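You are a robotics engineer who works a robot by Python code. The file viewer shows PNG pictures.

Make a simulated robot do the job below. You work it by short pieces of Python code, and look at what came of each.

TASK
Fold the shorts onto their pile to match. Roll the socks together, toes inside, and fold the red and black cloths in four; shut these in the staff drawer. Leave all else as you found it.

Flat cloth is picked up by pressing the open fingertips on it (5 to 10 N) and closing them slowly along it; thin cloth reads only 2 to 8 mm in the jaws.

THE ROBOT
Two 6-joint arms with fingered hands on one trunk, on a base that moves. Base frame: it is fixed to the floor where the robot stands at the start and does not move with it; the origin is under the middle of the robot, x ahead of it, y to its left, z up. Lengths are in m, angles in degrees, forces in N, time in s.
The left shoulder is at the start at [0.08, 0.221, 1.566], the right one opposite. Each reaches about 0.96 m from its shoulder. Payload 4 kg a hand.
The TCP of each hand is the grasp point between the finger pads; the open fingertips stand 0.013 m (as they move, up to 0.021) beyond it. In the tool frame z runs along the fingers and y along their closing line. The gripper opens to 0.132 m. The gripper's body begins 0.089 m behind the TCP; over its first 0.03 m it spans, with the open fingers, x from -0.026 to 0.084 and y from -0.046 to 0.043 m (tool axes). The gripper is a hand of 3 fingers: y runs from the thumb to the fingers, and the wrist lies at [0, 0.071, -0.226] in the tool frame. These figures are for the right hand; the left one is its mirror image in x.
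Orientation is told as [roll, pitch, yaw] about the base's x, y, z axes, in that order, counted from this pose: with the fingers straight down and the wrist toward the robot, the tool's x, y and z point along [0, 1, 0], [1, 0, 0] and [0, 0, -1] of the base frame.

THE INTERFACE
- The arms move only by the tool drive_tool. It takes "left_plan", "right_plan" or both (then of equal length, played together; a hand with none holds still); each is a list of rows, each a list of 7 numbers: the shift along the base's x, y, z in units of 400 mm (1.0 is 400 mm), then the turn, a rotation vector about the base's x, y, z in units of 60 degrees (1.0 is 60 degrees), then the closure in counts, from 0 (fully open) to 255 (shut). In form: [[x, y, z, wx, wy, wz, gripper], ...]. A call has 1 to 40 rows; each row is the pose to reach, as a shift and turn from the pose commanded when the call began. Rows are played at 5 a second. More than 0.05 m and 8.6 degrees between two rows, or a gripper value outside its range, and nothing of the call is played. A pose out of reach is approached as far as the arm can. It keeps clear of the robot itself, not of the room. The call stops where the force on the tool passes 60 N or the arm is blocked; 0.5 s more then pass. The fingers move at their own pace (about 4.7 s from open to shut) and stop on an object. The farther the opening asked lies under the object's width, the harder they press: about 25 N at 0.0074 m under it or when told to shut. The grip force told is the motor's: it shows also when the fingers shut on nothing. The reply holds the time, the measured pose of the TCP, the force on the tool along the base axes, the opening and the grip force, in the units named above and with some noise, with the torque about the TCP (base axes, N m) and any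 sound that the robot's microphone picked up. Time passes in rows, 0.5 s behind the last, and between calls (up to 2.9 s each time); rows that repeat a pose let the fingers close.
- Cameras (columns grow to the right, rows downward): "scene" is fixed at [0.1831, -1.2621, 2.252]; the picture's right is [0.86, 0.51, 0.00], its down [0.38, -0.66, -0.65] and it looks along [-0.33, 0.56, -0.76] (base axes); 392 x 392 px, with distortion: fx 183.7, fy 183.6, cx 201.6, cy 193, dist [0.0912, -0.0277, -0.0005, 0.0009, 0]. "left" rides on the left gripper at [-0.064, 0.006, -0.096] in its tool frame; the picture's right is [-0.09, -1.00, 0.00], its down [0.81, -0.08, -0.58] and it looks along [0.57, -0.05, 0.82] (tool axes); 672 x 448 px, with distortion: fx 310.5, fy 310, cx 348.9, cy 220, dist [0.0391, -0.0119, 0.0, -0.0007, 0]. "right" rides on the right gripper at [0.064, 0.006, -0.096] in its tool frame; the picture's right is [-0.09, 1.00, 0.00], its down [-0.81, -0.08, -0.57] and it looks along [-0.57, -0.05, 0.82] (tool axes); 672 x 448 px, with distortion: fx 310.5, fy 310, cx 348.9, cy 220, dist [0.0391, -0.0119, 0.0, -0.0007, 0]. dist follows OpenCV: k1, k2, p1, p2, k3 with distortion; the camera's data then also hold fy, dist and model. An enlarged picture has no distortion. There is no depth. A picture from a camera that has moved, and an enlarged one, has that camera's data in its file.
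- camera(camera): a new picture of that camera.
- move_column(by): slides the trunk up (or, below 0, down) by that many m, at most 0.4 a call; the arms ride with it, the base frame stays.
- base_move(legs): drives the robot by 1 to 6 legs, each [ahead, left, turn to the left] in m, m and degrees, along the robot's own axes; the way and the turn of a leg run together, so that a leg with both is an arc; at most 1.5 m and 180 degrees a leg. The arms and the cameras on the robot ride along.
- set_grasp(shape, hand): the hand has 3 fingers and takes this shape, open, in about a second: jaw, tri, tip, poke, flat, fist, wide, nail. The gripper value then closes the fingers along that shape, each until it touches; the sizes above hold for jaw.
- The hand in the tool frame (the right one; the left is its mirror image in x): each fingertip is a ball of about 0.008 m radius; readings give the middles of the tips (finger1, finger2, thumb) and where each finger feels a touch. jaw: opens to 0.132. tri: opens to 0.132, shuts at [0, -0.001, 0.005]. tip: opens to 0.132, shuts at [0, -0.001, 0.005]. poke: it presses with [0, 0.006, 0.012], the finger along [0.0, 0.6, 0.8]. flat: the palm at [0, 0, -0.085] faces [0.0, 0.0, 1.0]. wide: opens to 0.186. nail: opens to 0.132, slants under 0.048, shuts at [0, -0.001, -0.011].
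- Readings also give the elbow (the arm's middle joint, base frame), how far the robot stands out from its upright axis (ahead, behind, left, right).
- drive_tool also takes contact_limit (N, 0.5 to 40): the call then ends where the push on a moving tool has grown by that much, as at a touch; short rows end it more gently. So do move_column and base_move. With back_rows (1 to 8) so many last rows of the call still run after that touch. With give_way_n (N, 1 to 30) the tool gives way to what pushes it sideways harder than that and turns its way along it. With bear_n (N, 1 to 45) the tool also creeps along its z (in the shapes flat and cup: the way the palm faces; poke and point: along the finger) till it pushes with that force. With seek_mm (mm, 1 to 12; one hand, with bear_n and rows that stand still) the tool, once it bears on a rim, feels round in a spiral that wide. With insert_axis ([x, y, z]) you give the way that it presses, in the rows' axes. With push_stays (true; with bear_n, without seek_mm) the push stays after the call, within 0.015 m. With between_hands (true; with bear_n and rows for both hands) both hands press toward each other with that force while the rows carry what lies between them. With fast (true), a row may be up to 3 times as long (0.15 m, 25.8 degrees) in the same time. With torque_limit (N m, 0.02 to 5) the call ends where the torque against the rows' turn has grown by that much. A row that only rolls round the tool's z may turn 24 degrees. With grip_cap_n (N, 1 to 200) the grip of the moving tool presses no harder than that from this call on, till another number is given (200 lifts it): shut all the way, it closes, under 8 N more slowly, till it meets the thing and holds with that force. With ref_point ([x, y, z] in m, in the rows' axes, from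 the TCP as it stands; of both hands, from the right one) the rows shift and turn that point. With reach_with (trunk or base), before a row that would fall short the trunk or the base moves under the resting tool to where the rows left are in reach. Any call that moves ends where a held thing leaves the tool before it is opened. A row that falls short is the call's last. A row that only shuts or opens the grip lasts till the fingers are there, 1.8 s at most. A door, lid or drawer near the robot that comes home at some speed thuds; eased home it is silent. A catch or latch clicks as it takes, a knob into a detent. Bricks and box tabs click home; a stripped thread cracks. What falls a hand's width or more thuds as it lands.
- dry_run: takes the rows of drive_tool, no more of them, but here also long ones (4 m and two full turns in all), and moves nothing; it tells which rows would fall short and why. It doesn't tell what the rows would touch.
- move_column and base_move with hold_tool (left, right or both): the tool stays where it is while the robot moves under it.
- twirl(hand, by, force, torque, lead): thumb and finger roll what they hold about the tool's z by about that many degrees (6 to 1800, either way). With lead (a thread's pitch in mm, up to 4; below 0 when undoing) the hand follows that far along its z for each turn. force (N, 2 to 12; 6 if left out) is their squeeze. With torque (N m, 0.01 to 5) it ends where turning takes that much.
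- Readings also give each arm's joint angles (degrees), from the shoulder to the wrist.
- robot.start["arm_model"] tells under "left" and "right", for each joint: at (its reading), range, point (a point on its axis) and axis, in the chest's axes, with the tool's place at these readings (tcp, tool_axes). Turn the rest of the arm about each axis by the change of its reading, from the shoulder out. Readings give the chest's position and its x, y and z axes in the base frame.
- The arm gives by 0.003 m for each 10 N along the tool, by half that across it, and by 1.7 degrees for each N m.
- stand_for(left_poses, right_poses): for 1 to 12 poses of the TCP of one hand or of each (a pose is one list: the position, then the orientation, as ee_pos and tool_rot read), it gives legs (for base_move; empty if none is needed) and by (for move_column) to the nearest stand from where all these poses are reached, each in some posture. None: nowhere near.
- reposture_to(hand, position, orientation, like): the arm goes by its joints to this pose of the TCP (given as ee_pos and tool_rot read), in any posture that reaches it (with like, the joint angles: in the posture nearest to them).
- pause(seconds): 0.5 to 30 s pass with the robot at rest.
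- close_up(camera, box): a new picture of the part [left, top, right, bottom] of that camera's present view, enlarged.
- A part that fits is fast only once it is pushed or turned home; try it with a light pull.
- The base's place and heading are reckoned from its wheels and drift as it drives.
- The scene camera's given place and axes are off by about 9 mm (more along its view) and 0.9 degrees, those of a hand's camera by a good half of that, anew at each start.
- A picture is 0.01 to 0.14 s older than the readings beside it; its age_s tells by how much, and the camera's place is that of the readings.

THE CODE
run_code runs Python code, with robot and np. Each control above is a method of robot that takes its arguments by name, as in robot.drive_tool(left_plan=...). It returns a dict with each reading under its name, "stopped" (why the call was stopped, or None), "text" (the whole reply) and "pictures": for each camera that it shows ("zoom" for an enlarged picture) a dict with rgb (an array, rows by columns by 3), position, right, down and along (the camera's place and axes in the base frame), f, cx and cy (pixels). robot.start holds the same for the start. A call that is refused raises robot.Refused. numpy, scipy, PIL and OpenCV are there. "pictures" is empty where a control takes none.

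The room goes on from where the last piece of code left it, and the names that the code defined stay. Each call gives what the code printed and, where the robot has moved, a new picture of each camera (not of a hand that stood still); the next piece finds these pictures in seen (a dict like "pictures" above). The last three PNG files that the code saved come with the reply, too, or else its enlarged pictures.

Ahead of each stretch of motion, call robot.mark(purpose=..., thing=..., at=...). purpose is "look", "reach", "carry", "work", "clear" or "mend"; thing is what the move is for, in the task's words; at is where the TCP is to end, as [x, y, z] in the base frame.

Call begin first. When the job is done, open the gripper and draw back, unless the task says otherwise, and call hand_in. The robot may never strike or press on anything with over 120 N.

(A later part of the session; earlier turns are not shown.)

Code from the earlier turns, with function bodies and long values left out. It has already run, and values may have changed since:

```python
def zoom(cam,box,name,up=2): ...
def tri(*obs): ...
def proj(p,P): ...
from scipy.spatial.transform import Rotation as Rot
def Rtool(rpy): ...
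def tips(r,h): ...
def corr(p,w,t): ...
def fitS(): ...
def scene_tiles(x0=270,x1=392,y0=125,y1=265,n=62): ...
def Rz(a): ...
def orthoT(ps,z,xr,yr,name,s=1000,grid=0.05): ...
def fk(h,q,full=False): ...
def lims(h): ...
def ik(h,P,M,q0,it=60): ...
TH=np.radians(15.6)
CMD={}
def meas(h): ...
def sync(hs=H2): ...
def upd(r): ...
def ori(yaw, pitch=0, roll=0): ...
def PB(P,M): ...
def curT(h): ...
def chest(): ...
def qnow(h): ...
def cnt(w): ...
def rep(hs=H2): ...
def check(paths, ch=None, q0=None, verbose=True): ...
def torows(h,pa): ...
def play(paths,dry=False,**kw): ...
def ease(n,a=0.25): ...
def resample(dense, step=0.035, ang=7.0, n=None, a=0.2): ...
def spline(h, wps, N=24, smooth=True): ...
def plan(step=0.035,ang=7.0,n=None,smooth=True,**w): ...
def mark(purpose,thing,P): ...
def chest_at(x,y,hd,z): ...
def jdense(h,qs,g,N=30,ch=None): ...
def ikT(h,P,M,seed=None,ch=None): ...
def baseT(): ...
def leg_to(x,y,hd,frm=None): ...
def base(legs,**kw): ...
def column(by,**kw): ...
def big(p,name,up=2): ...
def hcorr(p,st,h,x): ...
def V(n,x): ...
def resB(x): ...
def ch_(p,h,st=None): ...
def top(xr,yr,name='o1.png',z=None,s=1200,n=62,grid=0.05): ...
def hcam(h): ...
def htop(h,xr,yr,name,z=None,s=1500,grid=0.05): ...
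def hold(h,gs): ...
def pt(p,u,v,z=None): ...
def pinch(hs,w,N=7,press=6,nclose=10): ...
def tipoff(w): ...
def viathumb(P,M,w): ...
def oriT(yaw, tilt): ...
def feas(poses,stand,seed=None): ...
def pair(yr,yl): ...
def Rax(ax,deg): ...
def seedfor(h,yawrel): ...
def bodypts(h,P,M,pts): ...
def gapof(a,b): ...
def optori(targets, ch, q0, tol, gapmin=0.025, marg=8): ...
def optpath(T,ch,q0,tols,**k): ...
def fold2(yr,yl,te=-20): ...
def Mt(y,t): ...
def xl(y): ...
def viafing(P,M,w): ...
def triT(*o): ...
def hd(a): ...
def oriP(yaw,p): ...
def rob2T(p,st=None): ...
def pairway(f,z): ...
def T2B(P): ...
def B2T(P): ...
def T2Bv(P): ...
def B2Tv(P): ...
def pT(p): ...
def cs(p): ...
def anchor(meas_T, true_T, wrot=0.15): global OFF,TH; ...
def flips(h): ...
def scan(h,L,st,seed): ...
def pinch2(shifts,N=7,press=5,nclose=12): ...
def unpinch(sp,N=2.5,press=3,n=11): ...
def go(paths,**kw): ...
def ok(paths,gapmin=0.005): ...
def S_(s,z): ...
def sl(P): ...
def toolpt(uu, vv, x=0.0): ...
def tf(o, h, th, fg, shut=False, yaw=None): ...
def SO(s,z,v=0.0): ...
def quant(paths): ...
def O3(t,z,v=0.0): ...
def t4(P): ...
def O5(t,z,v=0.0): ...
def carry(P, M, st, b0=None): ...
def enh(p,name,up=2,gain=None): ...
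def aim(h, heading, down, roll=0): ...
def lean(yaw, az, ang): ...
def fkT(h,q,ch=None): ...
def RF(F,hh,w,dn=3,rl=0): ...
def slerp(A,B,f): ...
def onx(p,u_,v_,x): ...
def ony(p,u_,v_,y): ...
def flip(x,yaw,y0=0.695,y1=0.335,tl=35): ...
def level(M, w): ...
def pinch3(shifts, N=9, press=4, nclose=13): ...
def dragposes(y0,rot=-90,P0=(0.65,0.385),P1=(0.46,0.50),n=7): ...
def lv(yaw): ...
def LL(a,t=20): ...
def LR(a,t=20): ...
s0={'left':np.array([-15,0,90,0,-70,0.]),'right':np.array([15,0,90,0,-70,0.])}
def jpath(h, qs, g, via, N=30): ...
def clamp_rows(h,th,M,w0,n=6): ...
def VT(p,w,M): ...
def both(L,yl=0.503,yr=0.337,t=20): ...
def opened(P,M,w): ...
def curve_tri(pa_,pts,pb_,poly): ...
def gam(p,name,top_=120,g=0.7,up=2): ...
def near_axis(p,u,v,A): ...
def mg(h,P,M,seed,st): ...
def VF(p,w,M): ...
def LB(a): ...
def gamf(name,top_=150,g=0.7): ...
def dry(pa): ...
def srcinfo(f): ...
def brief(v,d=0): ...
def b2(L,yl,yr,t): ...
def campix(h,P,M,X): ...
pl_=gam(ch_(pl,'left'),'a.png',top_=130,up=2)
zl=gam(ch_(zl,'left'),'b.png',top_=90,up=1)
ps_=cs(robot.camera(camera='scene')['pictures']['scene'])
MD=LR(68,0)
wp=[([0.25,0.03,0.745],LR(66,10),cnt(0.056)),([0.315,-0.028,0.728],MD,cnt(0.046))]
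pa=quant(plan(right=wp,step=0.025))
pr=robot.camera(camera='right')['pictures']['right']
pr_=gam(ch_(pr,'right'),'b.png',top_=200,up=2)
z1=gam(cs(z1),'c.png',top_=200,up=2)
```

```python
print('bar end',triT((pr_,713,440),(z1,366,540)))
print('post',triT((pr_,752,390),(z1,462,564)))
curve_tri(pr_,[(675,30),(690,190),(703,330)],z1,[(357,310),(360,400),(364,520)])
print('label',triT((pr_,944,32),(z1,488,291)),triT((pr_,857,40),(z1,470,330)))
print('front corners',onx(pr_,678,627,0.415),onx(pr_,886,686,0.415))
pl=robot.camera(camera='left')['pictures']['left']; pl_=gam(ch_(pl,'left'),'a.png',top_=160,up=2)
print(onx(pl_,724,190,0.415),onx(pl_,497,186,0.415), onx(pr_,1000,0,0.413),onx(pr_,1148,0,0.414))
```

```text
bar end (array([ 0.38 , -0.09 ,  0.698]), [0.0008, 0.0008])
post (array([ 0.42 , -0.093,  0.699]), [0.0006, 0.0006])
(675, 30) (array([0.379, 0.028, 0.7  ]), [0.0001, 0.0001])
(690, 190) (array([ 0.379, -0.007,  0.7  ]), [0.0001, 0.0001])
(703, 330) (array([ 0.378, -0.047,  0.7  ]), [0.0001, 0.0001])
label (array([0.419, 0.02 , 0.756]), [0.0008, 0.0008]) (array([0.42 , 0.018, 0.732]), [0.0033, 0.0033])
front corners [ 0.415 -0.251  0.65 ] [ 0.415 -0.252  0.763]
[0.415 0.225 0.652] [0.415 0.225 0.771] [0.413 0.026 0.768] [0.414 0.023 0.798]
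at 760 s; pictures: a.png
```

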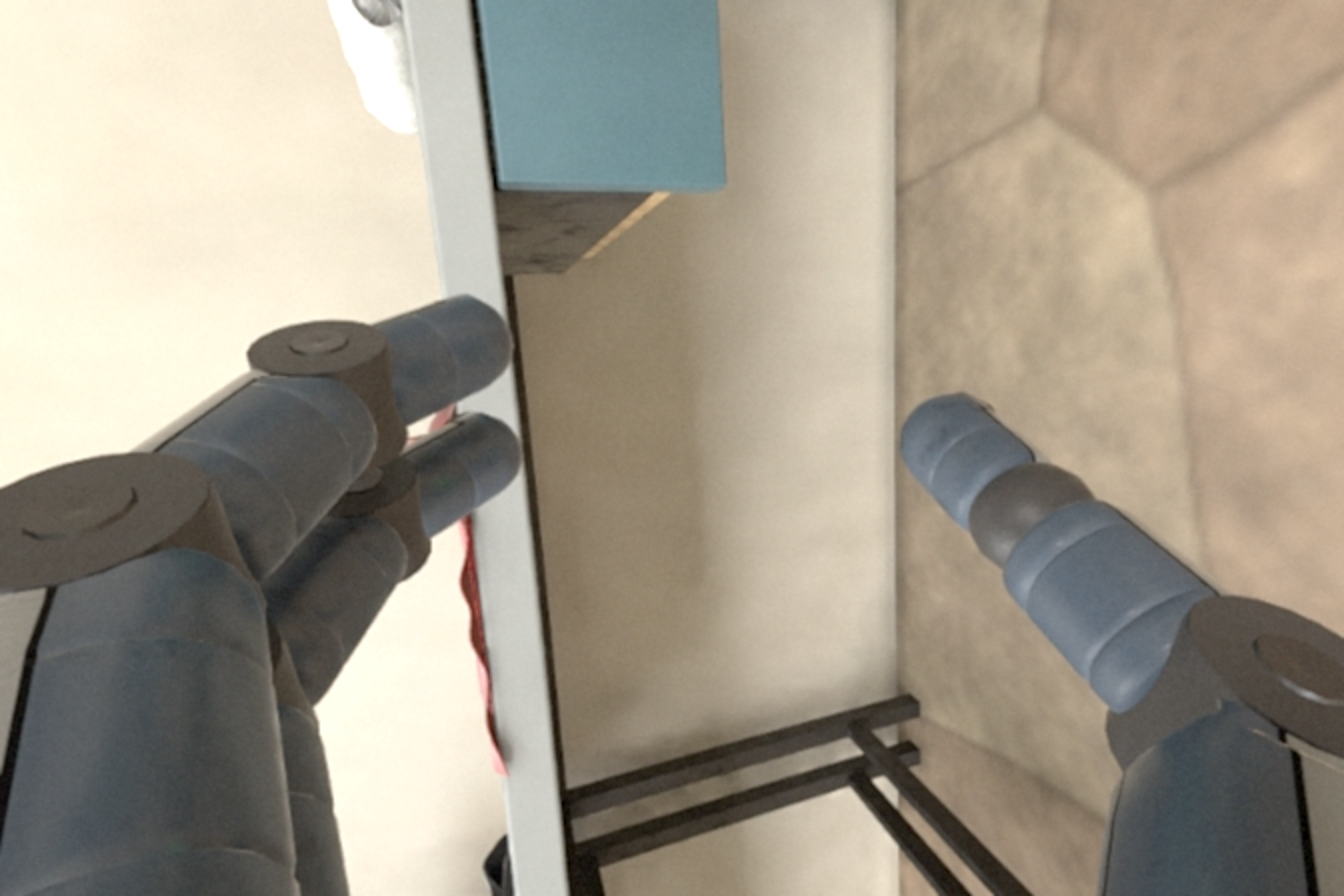

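```python
PH=np.array([0.384,-0.026,0.698])
wp=[([0.355,-0.026,0.710],MD,cnt(0.04)),(PH,MD,cnt(0.034))]
mark('reach','staff drawer',PH)
pa=quant(plan(right=wp,step=0.018)); go(pa)
Pb,Mb=CMD['right'][0],CMD['right'][1]
play({'right':[(Pb,Mb,cnt(0.016)),(Pb,Mb,255.0),(Pb,Mb,255.0)]}); rep(('right',))
mark('work','staff drawer',[0.12,-0.026,0.698])
pa=plan(right=[(PH+[-0.025,0,0],MD,None)],step=0.008)
go(pa,contact_limit=22); rep(('right',))
```

```text
t 763.3 stopped: None base [-0.3042, 0.1154, 15.2] chest z 1.38
  right T [ 0.387 -0.026  0.696] rot [-0.5, -68.0, 16.0] F [8.7, 2.9, -0.4] open 0.0101 gf 25.0 q [ -1.4   8.9  58.3  -1.1 -39.1   1.8]
t 764.8 stopped: None base [-0.3044, 0.1154, 15.2] chest z 1.3801
  right T [ 0.361 -0.026  0.694] rot [-0.5, -67.8, 16.0] F [9.1, 2.7, -2.5] open 0.0052 gf 25.5 q [ -1.5   4.6  63.4  -1.2 -40.    1.8]
at 765 s; pictures: scene, right
```

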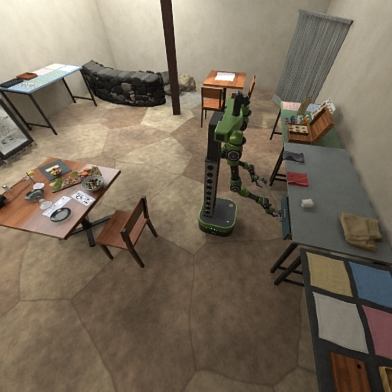

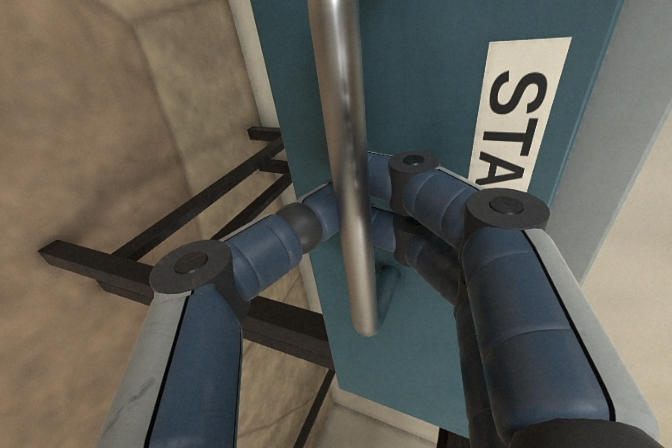

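```python
pa=plan(right=[([0.165,-0.026,0.697],MD,None)],step=0.014); check(pa); assert dry(pa)
go(pa); rep(('right',))
z1=zoom('scene',[250,185,310,245],'c.png'); z1=gam(cs(z1),'c.png',top_=200,up=2)
pl=robot.camera(camera='left')['pictures']['left']; pl_=gam(ch_(pl,'left'),'a.png',top_=160,up=1)
```

```text
right n 17 maxerr 0.0001 bad [] margin [104.  42.  57. 162.  74. 168.] maxdq 2 wall 0.373 low 0.649 qend [ -3. -24.  90.  -2. -38.   4.]
t 768.8 stopped: None base [-0.3043, 0.1154, 15.2] chest z 1.3801
  right T [ 0.165 -0.028  0.696] rot [0.0, -68.0, 15.5] F [10.7, -4.1, -6.6] open 0.001 gf 25.4 q [ -2.6 -24.5  89.9  -1.9 -37.3   3.5]
at 769 s; pictures: scene, right, c.png, a.png
```

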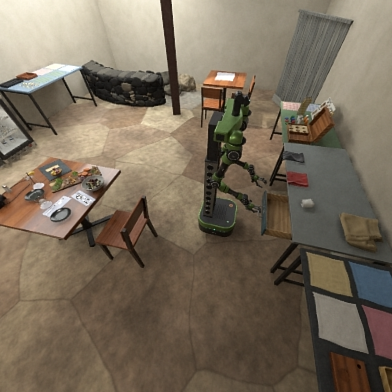

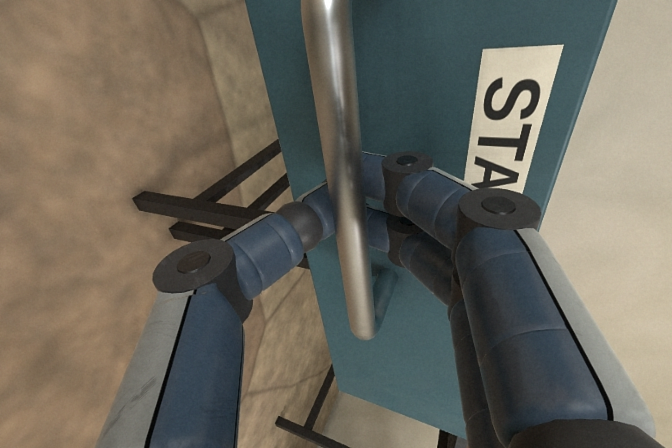

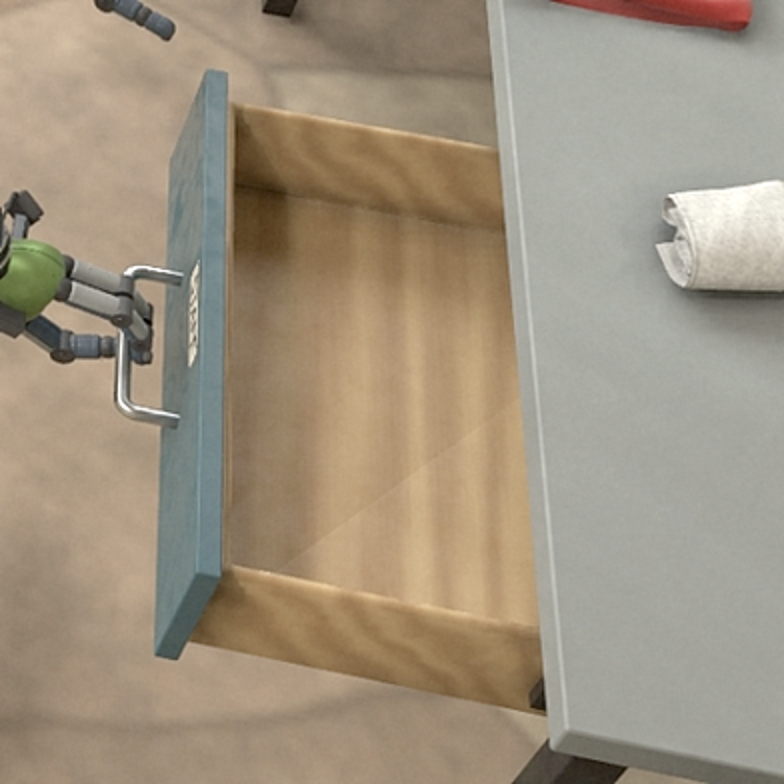

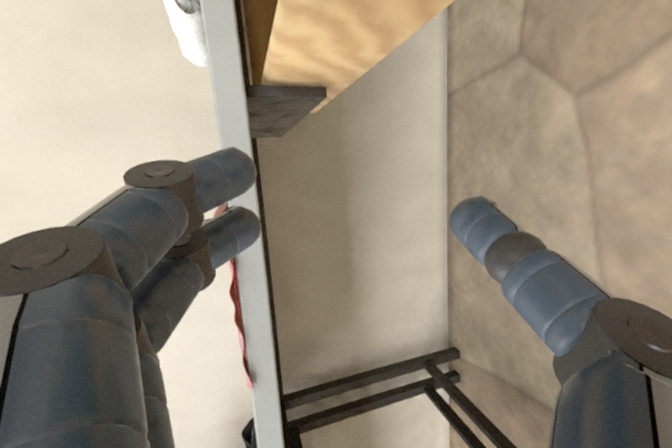

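```python
for nm,(u,v) in dict(railfront=(326,88),railfront_b=(326,99),railback=(283,137),boxback=(309,112),boxbot=(450,2),boxtop=(262,84),boxtop2=(277,2)).items():
    print(nm,[ony(pl_,u,v,y) for y in (0.195,0.205,0.215)])
for nm,(u,v,z) in dict(fl=(236,105,0.752),fl2=(497,150,0.752),fr=(225,568,0.752),fr2=(538,625,0.752),floorl=(237,186,0.662),floorl2=(505,232,0.662),ftl=(227,72,0.768),ftr=(220,576,0.768),botr=(190,641,0.652)).items():
    print(nm,pt(z1,u,v,z))
zl=zoom('left',[230,60,350,150],'a.png'); gam(zl,'a.png',top_=130,up=1)
```

```text
railfront [array([0.519, 0.195, 0.663]), array([0.473, 0.205, 0.676]), array([0.428, 0.215, 0.688])]
railfront_b [array([0.595, 0.195, 0.644]), array([0.541, 0.205, 0.658]), array([0.488, 0.215, 0.672])]
railback [array([1.347, 0.195, 0.623]), array([1.217, 0.205, 0.639]), array([1.086, 0.215, 0.656])]
boxback [array([0.728, 0.195, 0.645]), array([0.661, 0.205, 0.659]), array([0.594, 0.215, 0.673])]
boxbot [array([0.274, 0.195, 0.642]), array([0.254, 0.205, 0.657]), array([0.234, 0.215, 0.671])]
boxtop [array([0.506, 0.195, 0.749]), array([0.462, 0.205, 0.752]), array([0.418, 0.215, 0.756])]
boxtop2 [array([0.296, 0.195, 0.752]), array([0.274, 0.205, 0.755]), array([0.251, 0.215, 0.758])]
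fl [0.218 0.196 0.752]
fl2 [0.425 0.198 0.752]
fr [ 0.216 -0.252  0.752]
fr2 [ 0.427 -0.246  0.752]
floorl [0.243 0.19  0.662]
floorl2 [0.461 0.193 0.662]
ftl [0.207 0.216 0.768]
ftr [ 0.208 -0.271  0.768]
botr [ 0.217 -0.255  0.652]
at 769 s; pictures: a.png
```

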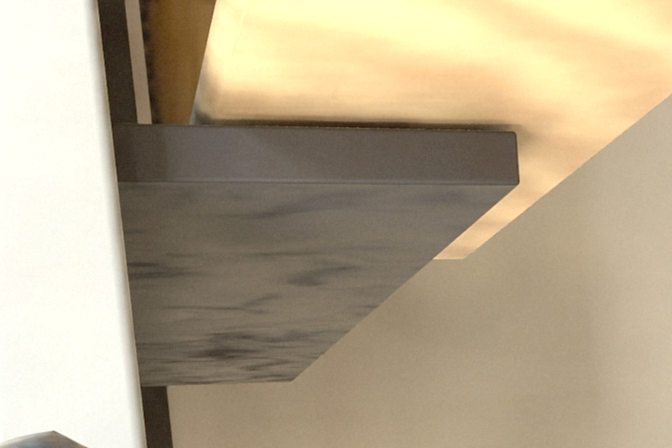

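```python
pa=plan(right=[([0.06,-0.031,0.694],MD,None)],step=0.012); check(pa); assert dry(pa)
mark('work','staff drawer',[0.06,-0.031,0.694])
go(pa,contact_limit=14); rep(('right',))
z1=zoom('scene',[244,185,304,245],'c.png'); z1=gam(cs(z1),'c.png',top_=200,up=2)
```

```text
right n 11 maxerr 0.0001 bad [] margin [103.  29.  52. 161.  78. 166.] maxdq 1 wall 0.176 low 0.649 qend [ -4. -37.  95.  -3. -30.   6.]
t 773.5 stopped: None base [-0.3043, 0.1154, 15.2] chest z 1.3801
  right T [ 0.061 -0.03   0.695] rot [-0.1, -68.2, 15.6] F [8.1, 6.1, -3.6] open 0.0004 gf 25.2 q [ -3.3 -37.5  95.2  -2.9 -29.5   5.1]
at 773 s; pictures: scene, right, c.png
```

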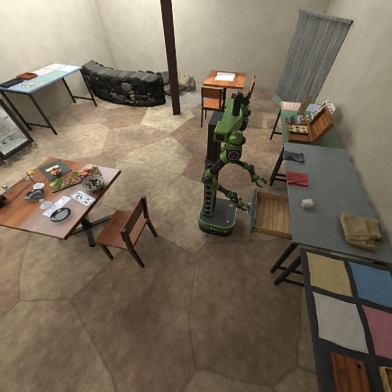

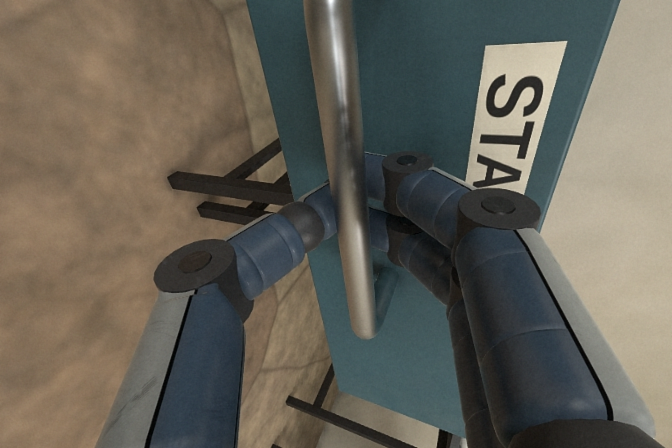

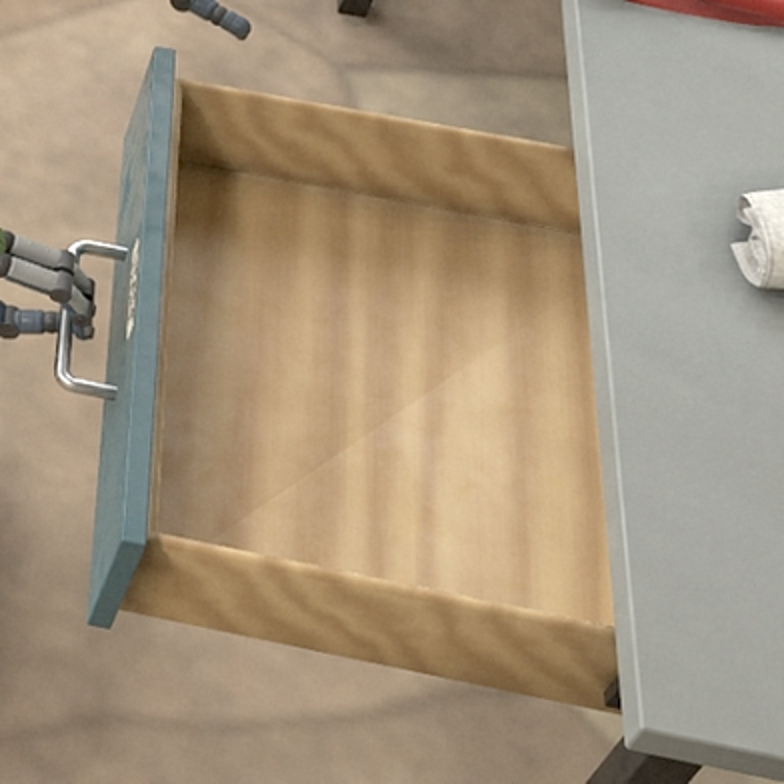

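```python
for nm,(u,v,z) in dict(in_fl=(184,82,0.753),in_bl=(572,150,0.753),in_fr=(159,534,0.753),in_br=(612,625,0.753),floorl=(184,163,0.665),floorl2=(580,233,0.665),ftl=(175,49,0.768),ftr=(146,544,0.768),fo=(155,47,0.768),botr=(123,607,0.655)).items():
    print(nm,pt(z1,u,v,z))
print('floor corner on the side wall',ony(z1,184,163,0.19),ony(z1,400,202,0.19),ony(z1,400,120,0.193))
def Ry(a): return Rot.from_euler('y',a,degrees=True).as_matrix()
def OL(a,t): return Ry(90-a)@LL(90,t)
def OR(a,t): return Ry(90-a)@LR(90,t)
print(OL(10,20)[:,2],OR(10,20)[:,2])
Lq=[(0.37,1.04,70),(0.38,0.90,50),(0.30,0.79,30),(0.19,0.685,12),(0.19,0.80,15)]
for chz in (1.38,1.46,1.52):
  for bx in (-0.17,-0.22,-0.27,-0.32):
    st=(bx,-0.135,0,chz)
    Ll=[([x,-0.07,z],OL(a,25)) for x,z,a in Lq]; Lr=[([x,-0.2,z],OR(a,12)) for x,z,a in Lq]
    print(chz,bx,scan('left',Ll,st,s0['left']),scan('right',Lr,st,s0['right']),mg('left',*Ll[3],s0['left'],st)[1],'clamp',mg('left',[0.42,-0.07,0.77],OL(80,25),s0['left'],st))
```

```text
in_fl [0.114 0.196 0.753]
in_bl [0.424 0.196 0.753]
in_fr [ 0.117 -0.25   0.753]
in_br [ 0.426 -0.248  0.753]
floorl [0.135 0.186 0.665]
floorl2 [0.459 0.189 0.665]
ftl [0.102 0.217 0.768]
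ftr [ 0.105 -0.27   0.768]
fo [0.086 0.215 0.768]
botr [ 0.112 -0.254  0.655]
floor corner on the side wall [0.135 0.19  0.661] [0.315 0.19  0.661] [0.287 0.193 0.756]
[ 0.163 -0.342 -0.925] [ 0.163  0.342 -0.925]
1.38 -0.17 [15, 15, 10, 10, -21] [14, 15, 9, 9, -29] [ -11.   -8.   86.   25. -104.    0.] clamp (61, array([-11.,  -4.,  79.,  21., -37., -25.]))
1.38 -0.22 [19, 16, 10, 10, -26] [18, 16, 9, 9, -35] [  -9.   -0.   79.   24. -105.   -1.] clamp (54, array([ -9.,   4.,  70.,  23., -36., -28.]))
1.38 -0.27 [20, 18, 12, 11, -26] [20, 18, 11, 10, -34] [  -8.    8.   69.   24. -104.   -3.] clamp (43, array([ -8.,  12.,  59.,  25., -35., -31.]))
1.38 -0.32 [22, 21, 15, 14, -18] [22, 21, 14, 13, -26] [  -7.   17.   56.   23. -101.   -5.] clamp (27, array([ -7.,  23.,  43.,  30., -30., -37.]))
1.46 -0.17 [24, 28, 23, 24, 8] [24, 28, 22, 23, 7] [-11.  -2.  66.  24. -91.  -6.] clamp (39, array([-11.,   3.,  55.,  35., -22., -41.]))
1.46 -0.22 [32, 29, 23, 25, 7] [31, 29, 23, 24, 6] [ -9.   6.  56.  24. -90.  -8.] clamp (26, array([ -9.,  13.,  42.,  42., -20., -49.]))
1.46 -0.27 [33, 31, 25, 28, 7] [33, 30, 25, 27, 6] [ -8.  16.  42.  23. -87. -10.] clamp (-99, array([ -8.,  30.,  12.,  74., -14., -83.]))
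1.46 -0.32 [34, 34, 30, -7, 9] [35, 34, 29, 18, 8] [ -8.  31.  18.  23. -78. -15.] clamp (-99, array([ -8.,  33.,  14.,  44., -14., -53.]))
1.52 -0.17 [33, 38, 33, 37, 17] [32, 38, 33, 36, 16] [-11.   7.  42.  25. -77. -12.] clamp (-99, array([ -11.,   21.,   12.,  114.,  -13., -123.]))
1.52 -0.22 [40, 38, 34, 16, 17] [39, 39, 34, 29, 16] [-10.  22.  18.  25. -69. -17.] clamp (-99, array([-10.,  23.,  17.,  74., -11., -82.]))
1.52 -0.27 [42, 41, 38, -27, -1212] [43, 41, 37, -18, -1209] [ -9.  23.  22.  23. -74. -15.] clamp (-99, array([ -9.,  26.,  16.,  40., -12., -49.]))
1.52 -0.32 [44, 45, -2, -53, -1218] [45, 45, 25, -41, 19] [ -8.  31.  10.  23. -69. -16.] clamp (-99, array([ -7.,  33.,   8.,  23.,  -7., -33.]))
at 773 s; pictures: none, as the robot has not moved
```

```python
P0=curT('right')[0]; CMD['right']=meas('right') if False else CMD['right']
Pc=B2T(CMD['right'][0])
mark('clear','staff drawer',[0.2,0.07,0.86])
wp=[(Pc+[0.0,0.002,0.001],MD,cnt(0.02)),(Pc+[-0.002,0.002,0.002],MD,cnt(0.036)),(Pc+[-0.042,0.004,0.018],MD,cnt(0.046)),([0.012,-0.015,0.78],LR(70,4),cnt(0.05)),([0.07,0.02,0.855],OR(74,12),cnt(0.055)),([0.21,0.085,0.862],OR(78,22),cnt(0.06))]
wl=[([0.21,0.295,0.80],OL(78,22),cnt(0.06))]
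pa=quant(plan(right=wp,left=wl,step=0.028)); check(pa); print(dry(pa))
for P,M_,g in pa['right']: 
    w=0.132*(1-g/255); Pt=B2T(P); Mt=Rz(-TH)@M_
    print(np.round(Pt,3),round(w,3),'thumb',np.round(Pt+Mt@np.array([0,-tipoff(w),0.004]),3),'fing',np.round(Pt+Mt@np.array([0,tipoff(w),0.005]),3))
```

```text
Traceback (most recent call last):
  File "code352", line 6, in <module>
    pa=quant(plan(right=wp,left=wl,step=0.028)); check(pa); print(dry(pa))
             ~~~~^^^^^^^^^^^^^^^^^^^^^^^^^^^^^
  File "code9", line 96, in plan
    def plan(step=0.035,ang=7.0,n=None,smooth=True,**w): return resample({h:spline(h,x,smooth=smooth) for h,x in w.items()},step,ang,n)
                                                                ~~~~~~~~^^^^^^^^^^^^^^^^^^^^^^^^^^^^^^^^^^^^^^^^^^^^^^^^^^^^^^^^^^^^^^^
  File "code9", line 73, in resample
    d=np.maximum(d,np.maximum(dp,dr))
ValueError: operands could not be broadcast together with shapes (144,) (24,)
at 773 s; pictures: none, as the robot has not moved
```

```python
Pl,Ml=curT('left'); Pl=B2T(CMD['left'][0]); Ml=Rz(-TH)@CMD['left'][1]
wl=[(Pl+(np.array([0.21,0.30,0.80])-Pl)*f,slerp(Ml,OL(78,22),f),None) for f in (0.0,0.02,0.15,0.4,0.7,1.0)]
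pa=quant(plan(right=wp,left=wl,step=0.028)); check(pa); print(dry(pa))
for P,M_,g in pa['right']: 
    w=0.132*(1-g/255); Pt=B2T(P); Mt=Rz(-TH)@M_
    print(np.round(Pt,3),round(w,3),'thumb',np.round(Pt+Mt@np.array([0,-tipoff(w),0.004]),3),'fing',np.round(Pt+Mt@np.array([0,tipoff(w),0.005]),3))
```

```text
right n 17 maxerr 0.0001 bad [] margin [ 93.  14.  23. 150.  64. 151.] maxdq 14 wall 0.227 low 0.652 qend [ -9. -25. 113.  14. -51. -16.]
left n 17 maxerr 0.0000 bad [] margin [101.  42.  46. 144.  71. 141.] maxdq 1 wall 0.227 low 0.701 qend [ -6. -23. 101.  20. -43. -24.]
 arm gap 0.141
True
[ 0.053 -0.029  0.697] 0.038 thumb [ 0.046 -0.029  0.67 ] fing [ 0.068 -0.029  0.721]
[ 0.036 -0.028  0.702] 0.038 thumb [ 0.029 -0.028  0.675] fing [ 0.051 -0.028  0.726]
[ 0.017 -0.027  0.715] 0.046 thumb [ 0.009 -0.027  0.684] fing [ 0.034 -0.027  0.742]
[ 0.014 -0.023  0.739] 0.046 thumb [ 0.006 -0.023  0.708] fing [ 0.03  -0.022  0.767]
[ 0.012 -0.019  0.764] 0.046 thumb [ 0.005 -0.019  0.733] fing [ 0.028 -0.018  0.792]
[ 0.013 -0.013  0.788] 0.051 thumb [ 0.006 -0.013  0.755] fing [ 0.029 -0.012  0.818]
[ 0.022 -0.006  0.811] 0.051 thumb [ 0.015 -0.006  0.777] fing [ 0.037 -0.005  0.841]
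[0.035 0.001 0.831] 0.051 thumb [0.029 0.002 0.797] fing [0.05  0.003 0.861]
[0.052 0.01  0.847] 0.054 thumb [0.046 0.011 0.812] fing [0.067 0.011 0.879]
[0.073 0.021 0.855] 0.054 thumb [0.067 0.022 0.82 ] fing [0.087 0.022 0.888]
[0.095 0.033 0.858] 0.054 thumb [0.089 0.034 0.823] fing [0.109 0.034 0.891]
[0.117 0.044 0.86 ] 0.054 thumb [0.112 0.045 0.824] fing [0.131 0.045 0.893]
[0.14  0.054 0.861] 0.06 thumb [0.135 0.055 0.822] fing [0.154 0.056 0.897]
[0.163 0.064 0.861] 0.06 thumb [0.158 0.066 0.823] fing [0.176 0.066 0.898]
[0.185 0.074 0.862] 0.06 thumb [0.18  0.075 0.823] fing [0.198 0.076 0.898]
[0.201 0.081 0.862] 0.06 thumb [0.196 0.082 0.824] fing [0.214 0.083 0.899]
[0.21  0.085 0.862] 0.06 thumb [0.206 0.086 0.824] fing [0.223 0.087 0.899]
at 773 s; pictures: scene
```

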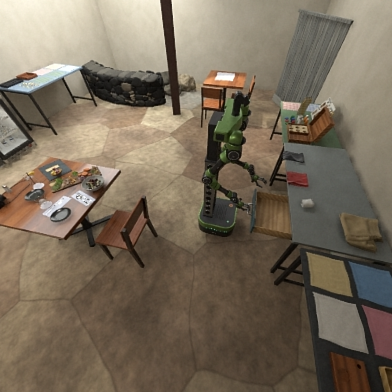

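```python
Pb,Mb=CMD['right'][0],CMD['right'][1]
Pm=T2B(np.array([0.0605,-0.029,0.695]))
play({'right':[(Pm,Mb,cnt(0.038))]}); rep(('right',))
wp=[(Pc+[-0.02,0.003,0.009],MD,cnt(0.042))]+wp[2:]
wl=[(Pl+(np.array([0.21,0.30,0.80])-Pl)*f,slerp(Ml,OL(78,22),f),None) for f in (0.02,0.15,0.4,0.7,1.0)]
pa=quant(plan(right=wp,left=wl,step=0.028)); go(pa)
mark('reach','black cloth',[0.30,0.76,0.82])
column(0.06)
base([leg_to(-0.20,0.84,0)]); rep()
z1=zoom('scene',[274,142,308,176],'c.png'); z1=gam(cs(z1),'c.png',top_=170,up=2)
z2=zoom('scene',[244,185,304,245],'b.png'); z2=gam(cs(z2),'b.png',top_=200,up=1)
```

```text
t 774.2 stopped: None base [-0.3044, 0.1153, 15.2] chest z 1.3803
  right T [ 0.059 -0.029  0.698] rot [-0.1, -68.3, 15.6] F [3.3, 1.1, -1.6] open 0.0062 gf 0.1 q [ -4.4 -37.9  95.8  -4.  -29.8   7. ]
base T [-0.195  0.857  0.162] None
t 783.2 stopped: None base [-0.4066, 0.7845, 15.6] chest z 1.4401
  left T [0.286 0.972 0.859] rot [-22.3, -77.9, 15.9] F [4.2, -1.2, -0.1] open 0.0697 gf 0.1 q [ -6.1 -23.4 101.4  19.3 -42.5 -23.9]
  right T [0.284 0.758 0.926] rot [22.2, -78.1, 15.2] F [0.7, 0.2, 0.6] open 0.0598 gf 0.0 q [ -9.7 -25.6 114.   14.1 -51.2 -15.4]
at 783 s; pictures: scene, right, left, c.png, b.png
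```

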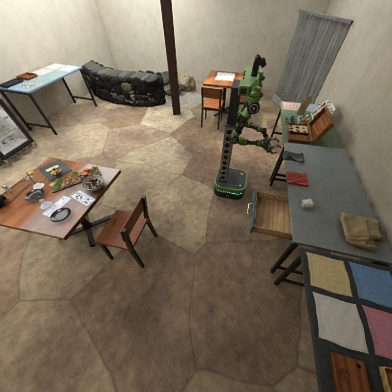

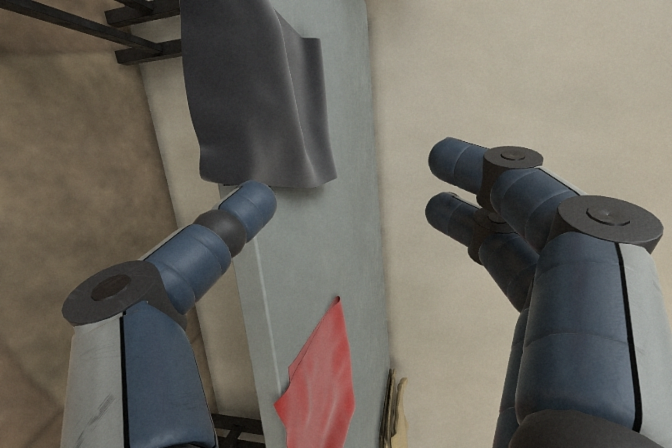

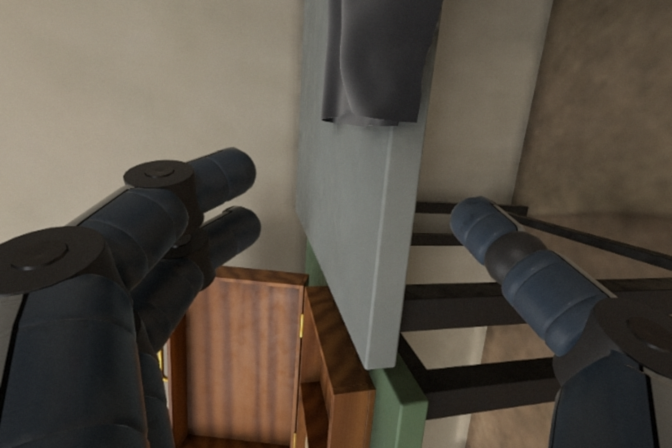

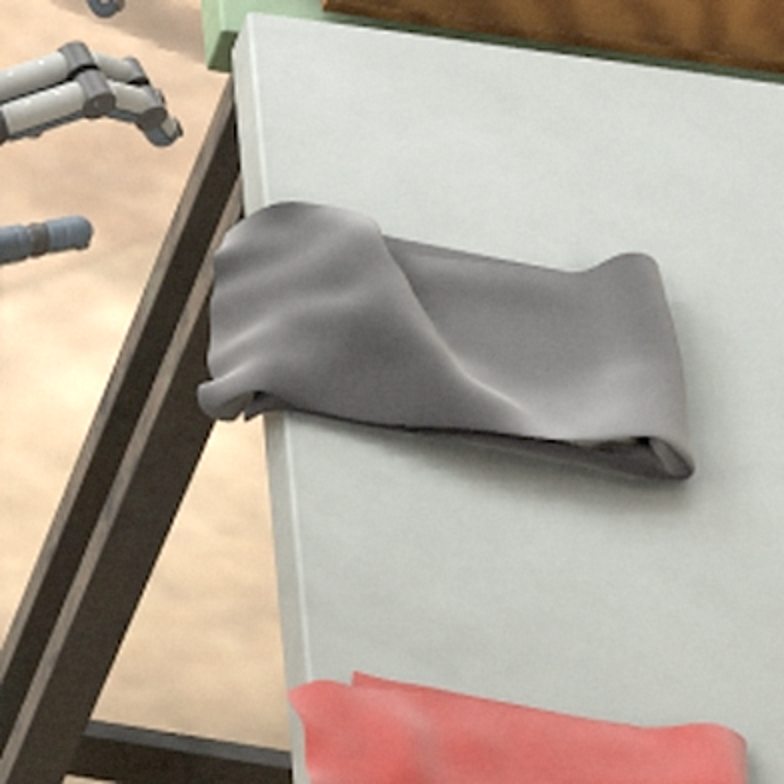

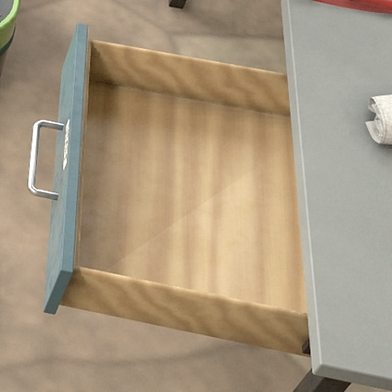

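```python
pl=robot.camera(camera='left')['pictures']['left']; pl_=gam(ch_(pl,'left'),'a.png',top_=130,up=2)
pr=robot.camera(camera='right')['pictures']['right']; pr_=gam(ch_(pr,'right'),'b.png',top_=130,up=2)
print('L1c',pt(pl_,797,250,0.802),'L4c',pt(pl_,833,243,0.791),'corner top',pt(pl_,738,736,0.801),'corner bot',pt(pl_,790,733,0.773))
print('edge R',pt(pr_,512,520,0.801),pt(pr_,545,760,0.801),'botfold',pt(pr_,448,372,0.79),'topfold',pt(pr_,402,355,0.789))
print('red',pt(pr_,549,810,0.803),pt(pr_,678,594,0.806))
```

```text
L1c [0.396 0.93  0.802] L4c [0.391 0.927 0.791] corner top [0.4   1.132 0.801] corner bot [0.407 1.139 0.773]
edge R [0.402 0.685 0.801] [0.398 0.564 0.801] botfold [0.391 0.754 0.79 ] topfold [0.368 0.764 0.789]
red [0.391 0.542 0.803] [0.607 0.543 0.806]
at 783 s; pictures: a.png, b.png
```

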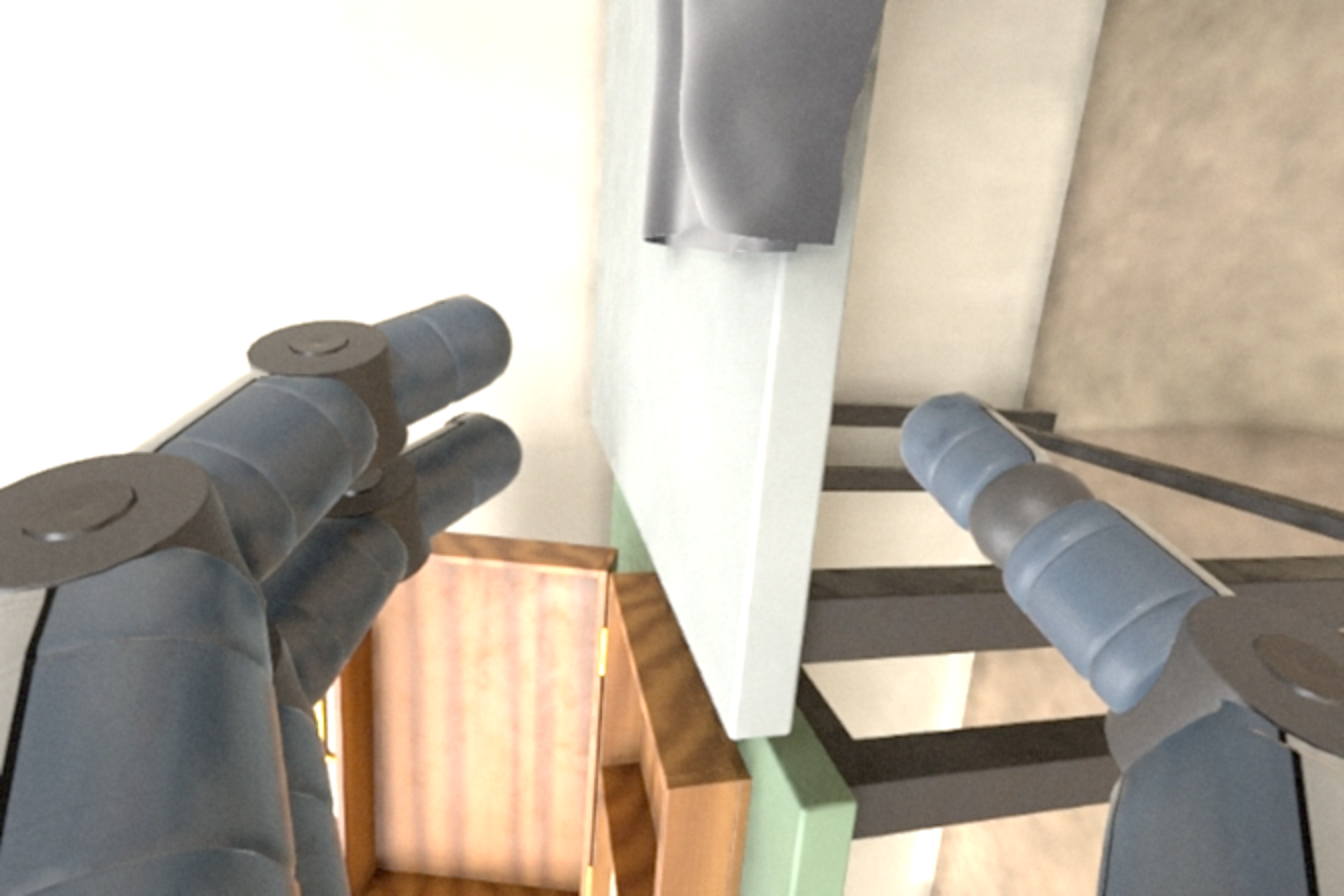

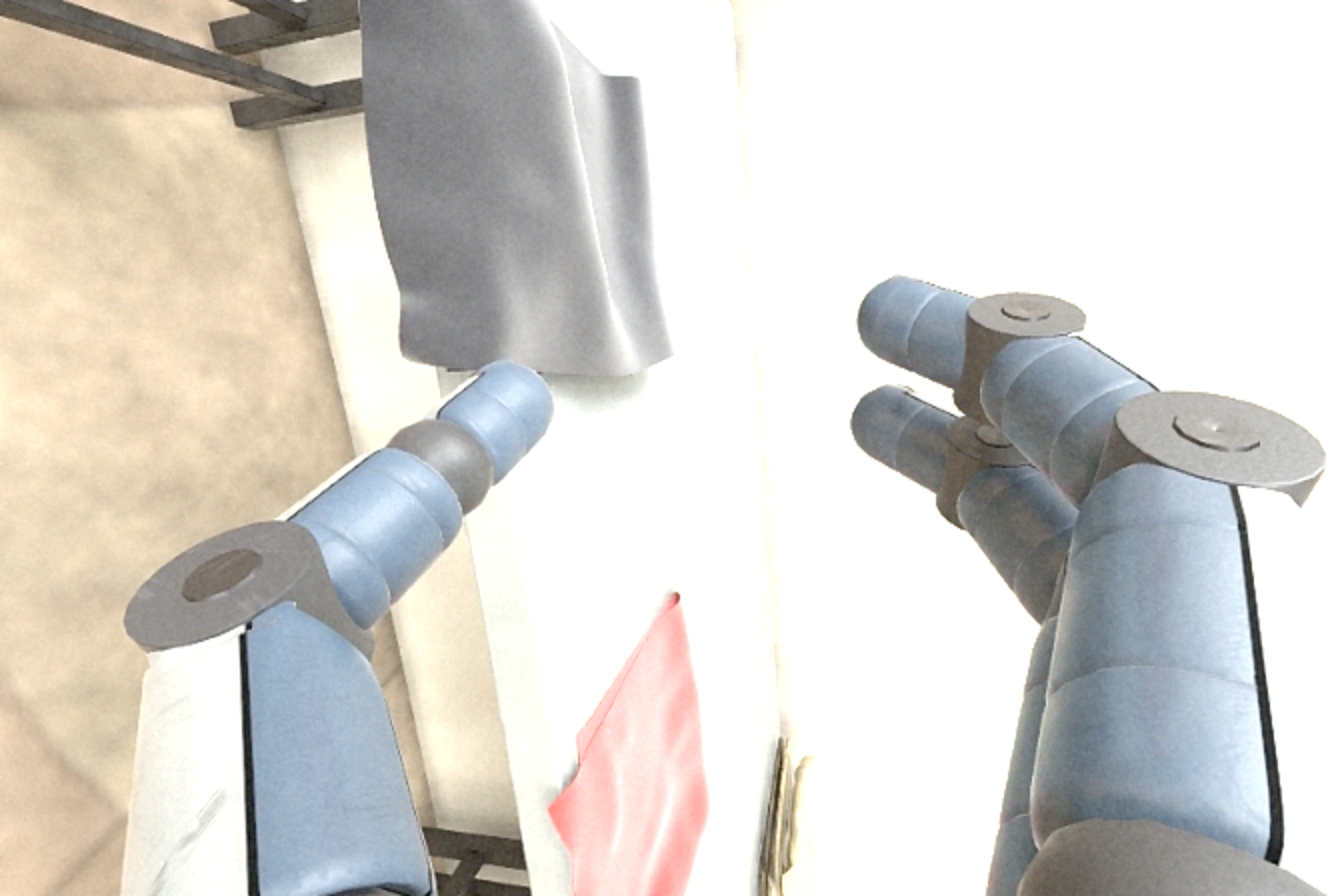

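```python
tl_,tr_=30,8
ML=OL(80,tl_); MR=OR(80,tr_)
yl,yr=0.902,0.777
wl=[VT([0.32,0.945,0.785],0.066,OL(79,26)),VT([0.365,0.915,0.752],0.066,ML)]
wr=[VT([0.315,0.765,0.81],0.064,OR(79,15)),VT([0.362,0.773,0.752],0.066,MR)]
pa=quant(plan(left=wl,right=wr,step=0.025)); check(pa); assert dry(pa)
mark('reach','black cloth',wr[-1][0]); go(pa); rep()
pl=robot.camera(camera='left')['pictures']['left']; pl_=gam(ch_(pl,'left'),'a.png',top_=130,up=2)
pr=robot.camera(camera='right')['pictures']['right']; pr_=gam(ch_(pr,'right'),'b.png',top_=130,up=2)
z1=zoom('scene',[270,144,300,174],'c.png'); z1=gam(cs(z1),'c.png',top_=170,up=2)
```

```text
left n 8 maxerr 0.0000 bad [] margin [ 98.  44.  48. 132.  73. 131.] maxdq 5 wall 0.385 low 0.736 qend [ -9.  -4.  72.  32. -33. -41.]
right n 8 maxerr 0.0000 bad [] margin [ 86.  42.  36. 149.  66. 148.] maxdq 7 wall 0.382 low 0.737 qend [-21.  -7.  75. -15. -29.  24.]
 arm gap 0.049
t 785.9 stopped: None base [-0.4065, 0.784, 15.6] chest z 1.4401
  left T [0.369 0.915 0.793] rot [-28.6, -80.0, 14.0] F [4.5, -1.4, 0.6] open 0.0658 gf 0.0 q [ -9.   -4.8  72.4  31.9 -33.3 -40.4]
  right T [0.365 0.77  0.793] rot [7.7, -80.2, 15.7] F [0.2, 0.2, 1.0] open 0.0646 gf 0.0 q [-21.   -7.5  75.8 -15.3 -29.3  24.2]
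at 786 s; pictures: scene, right, left, a.png, b.png, c.png
```

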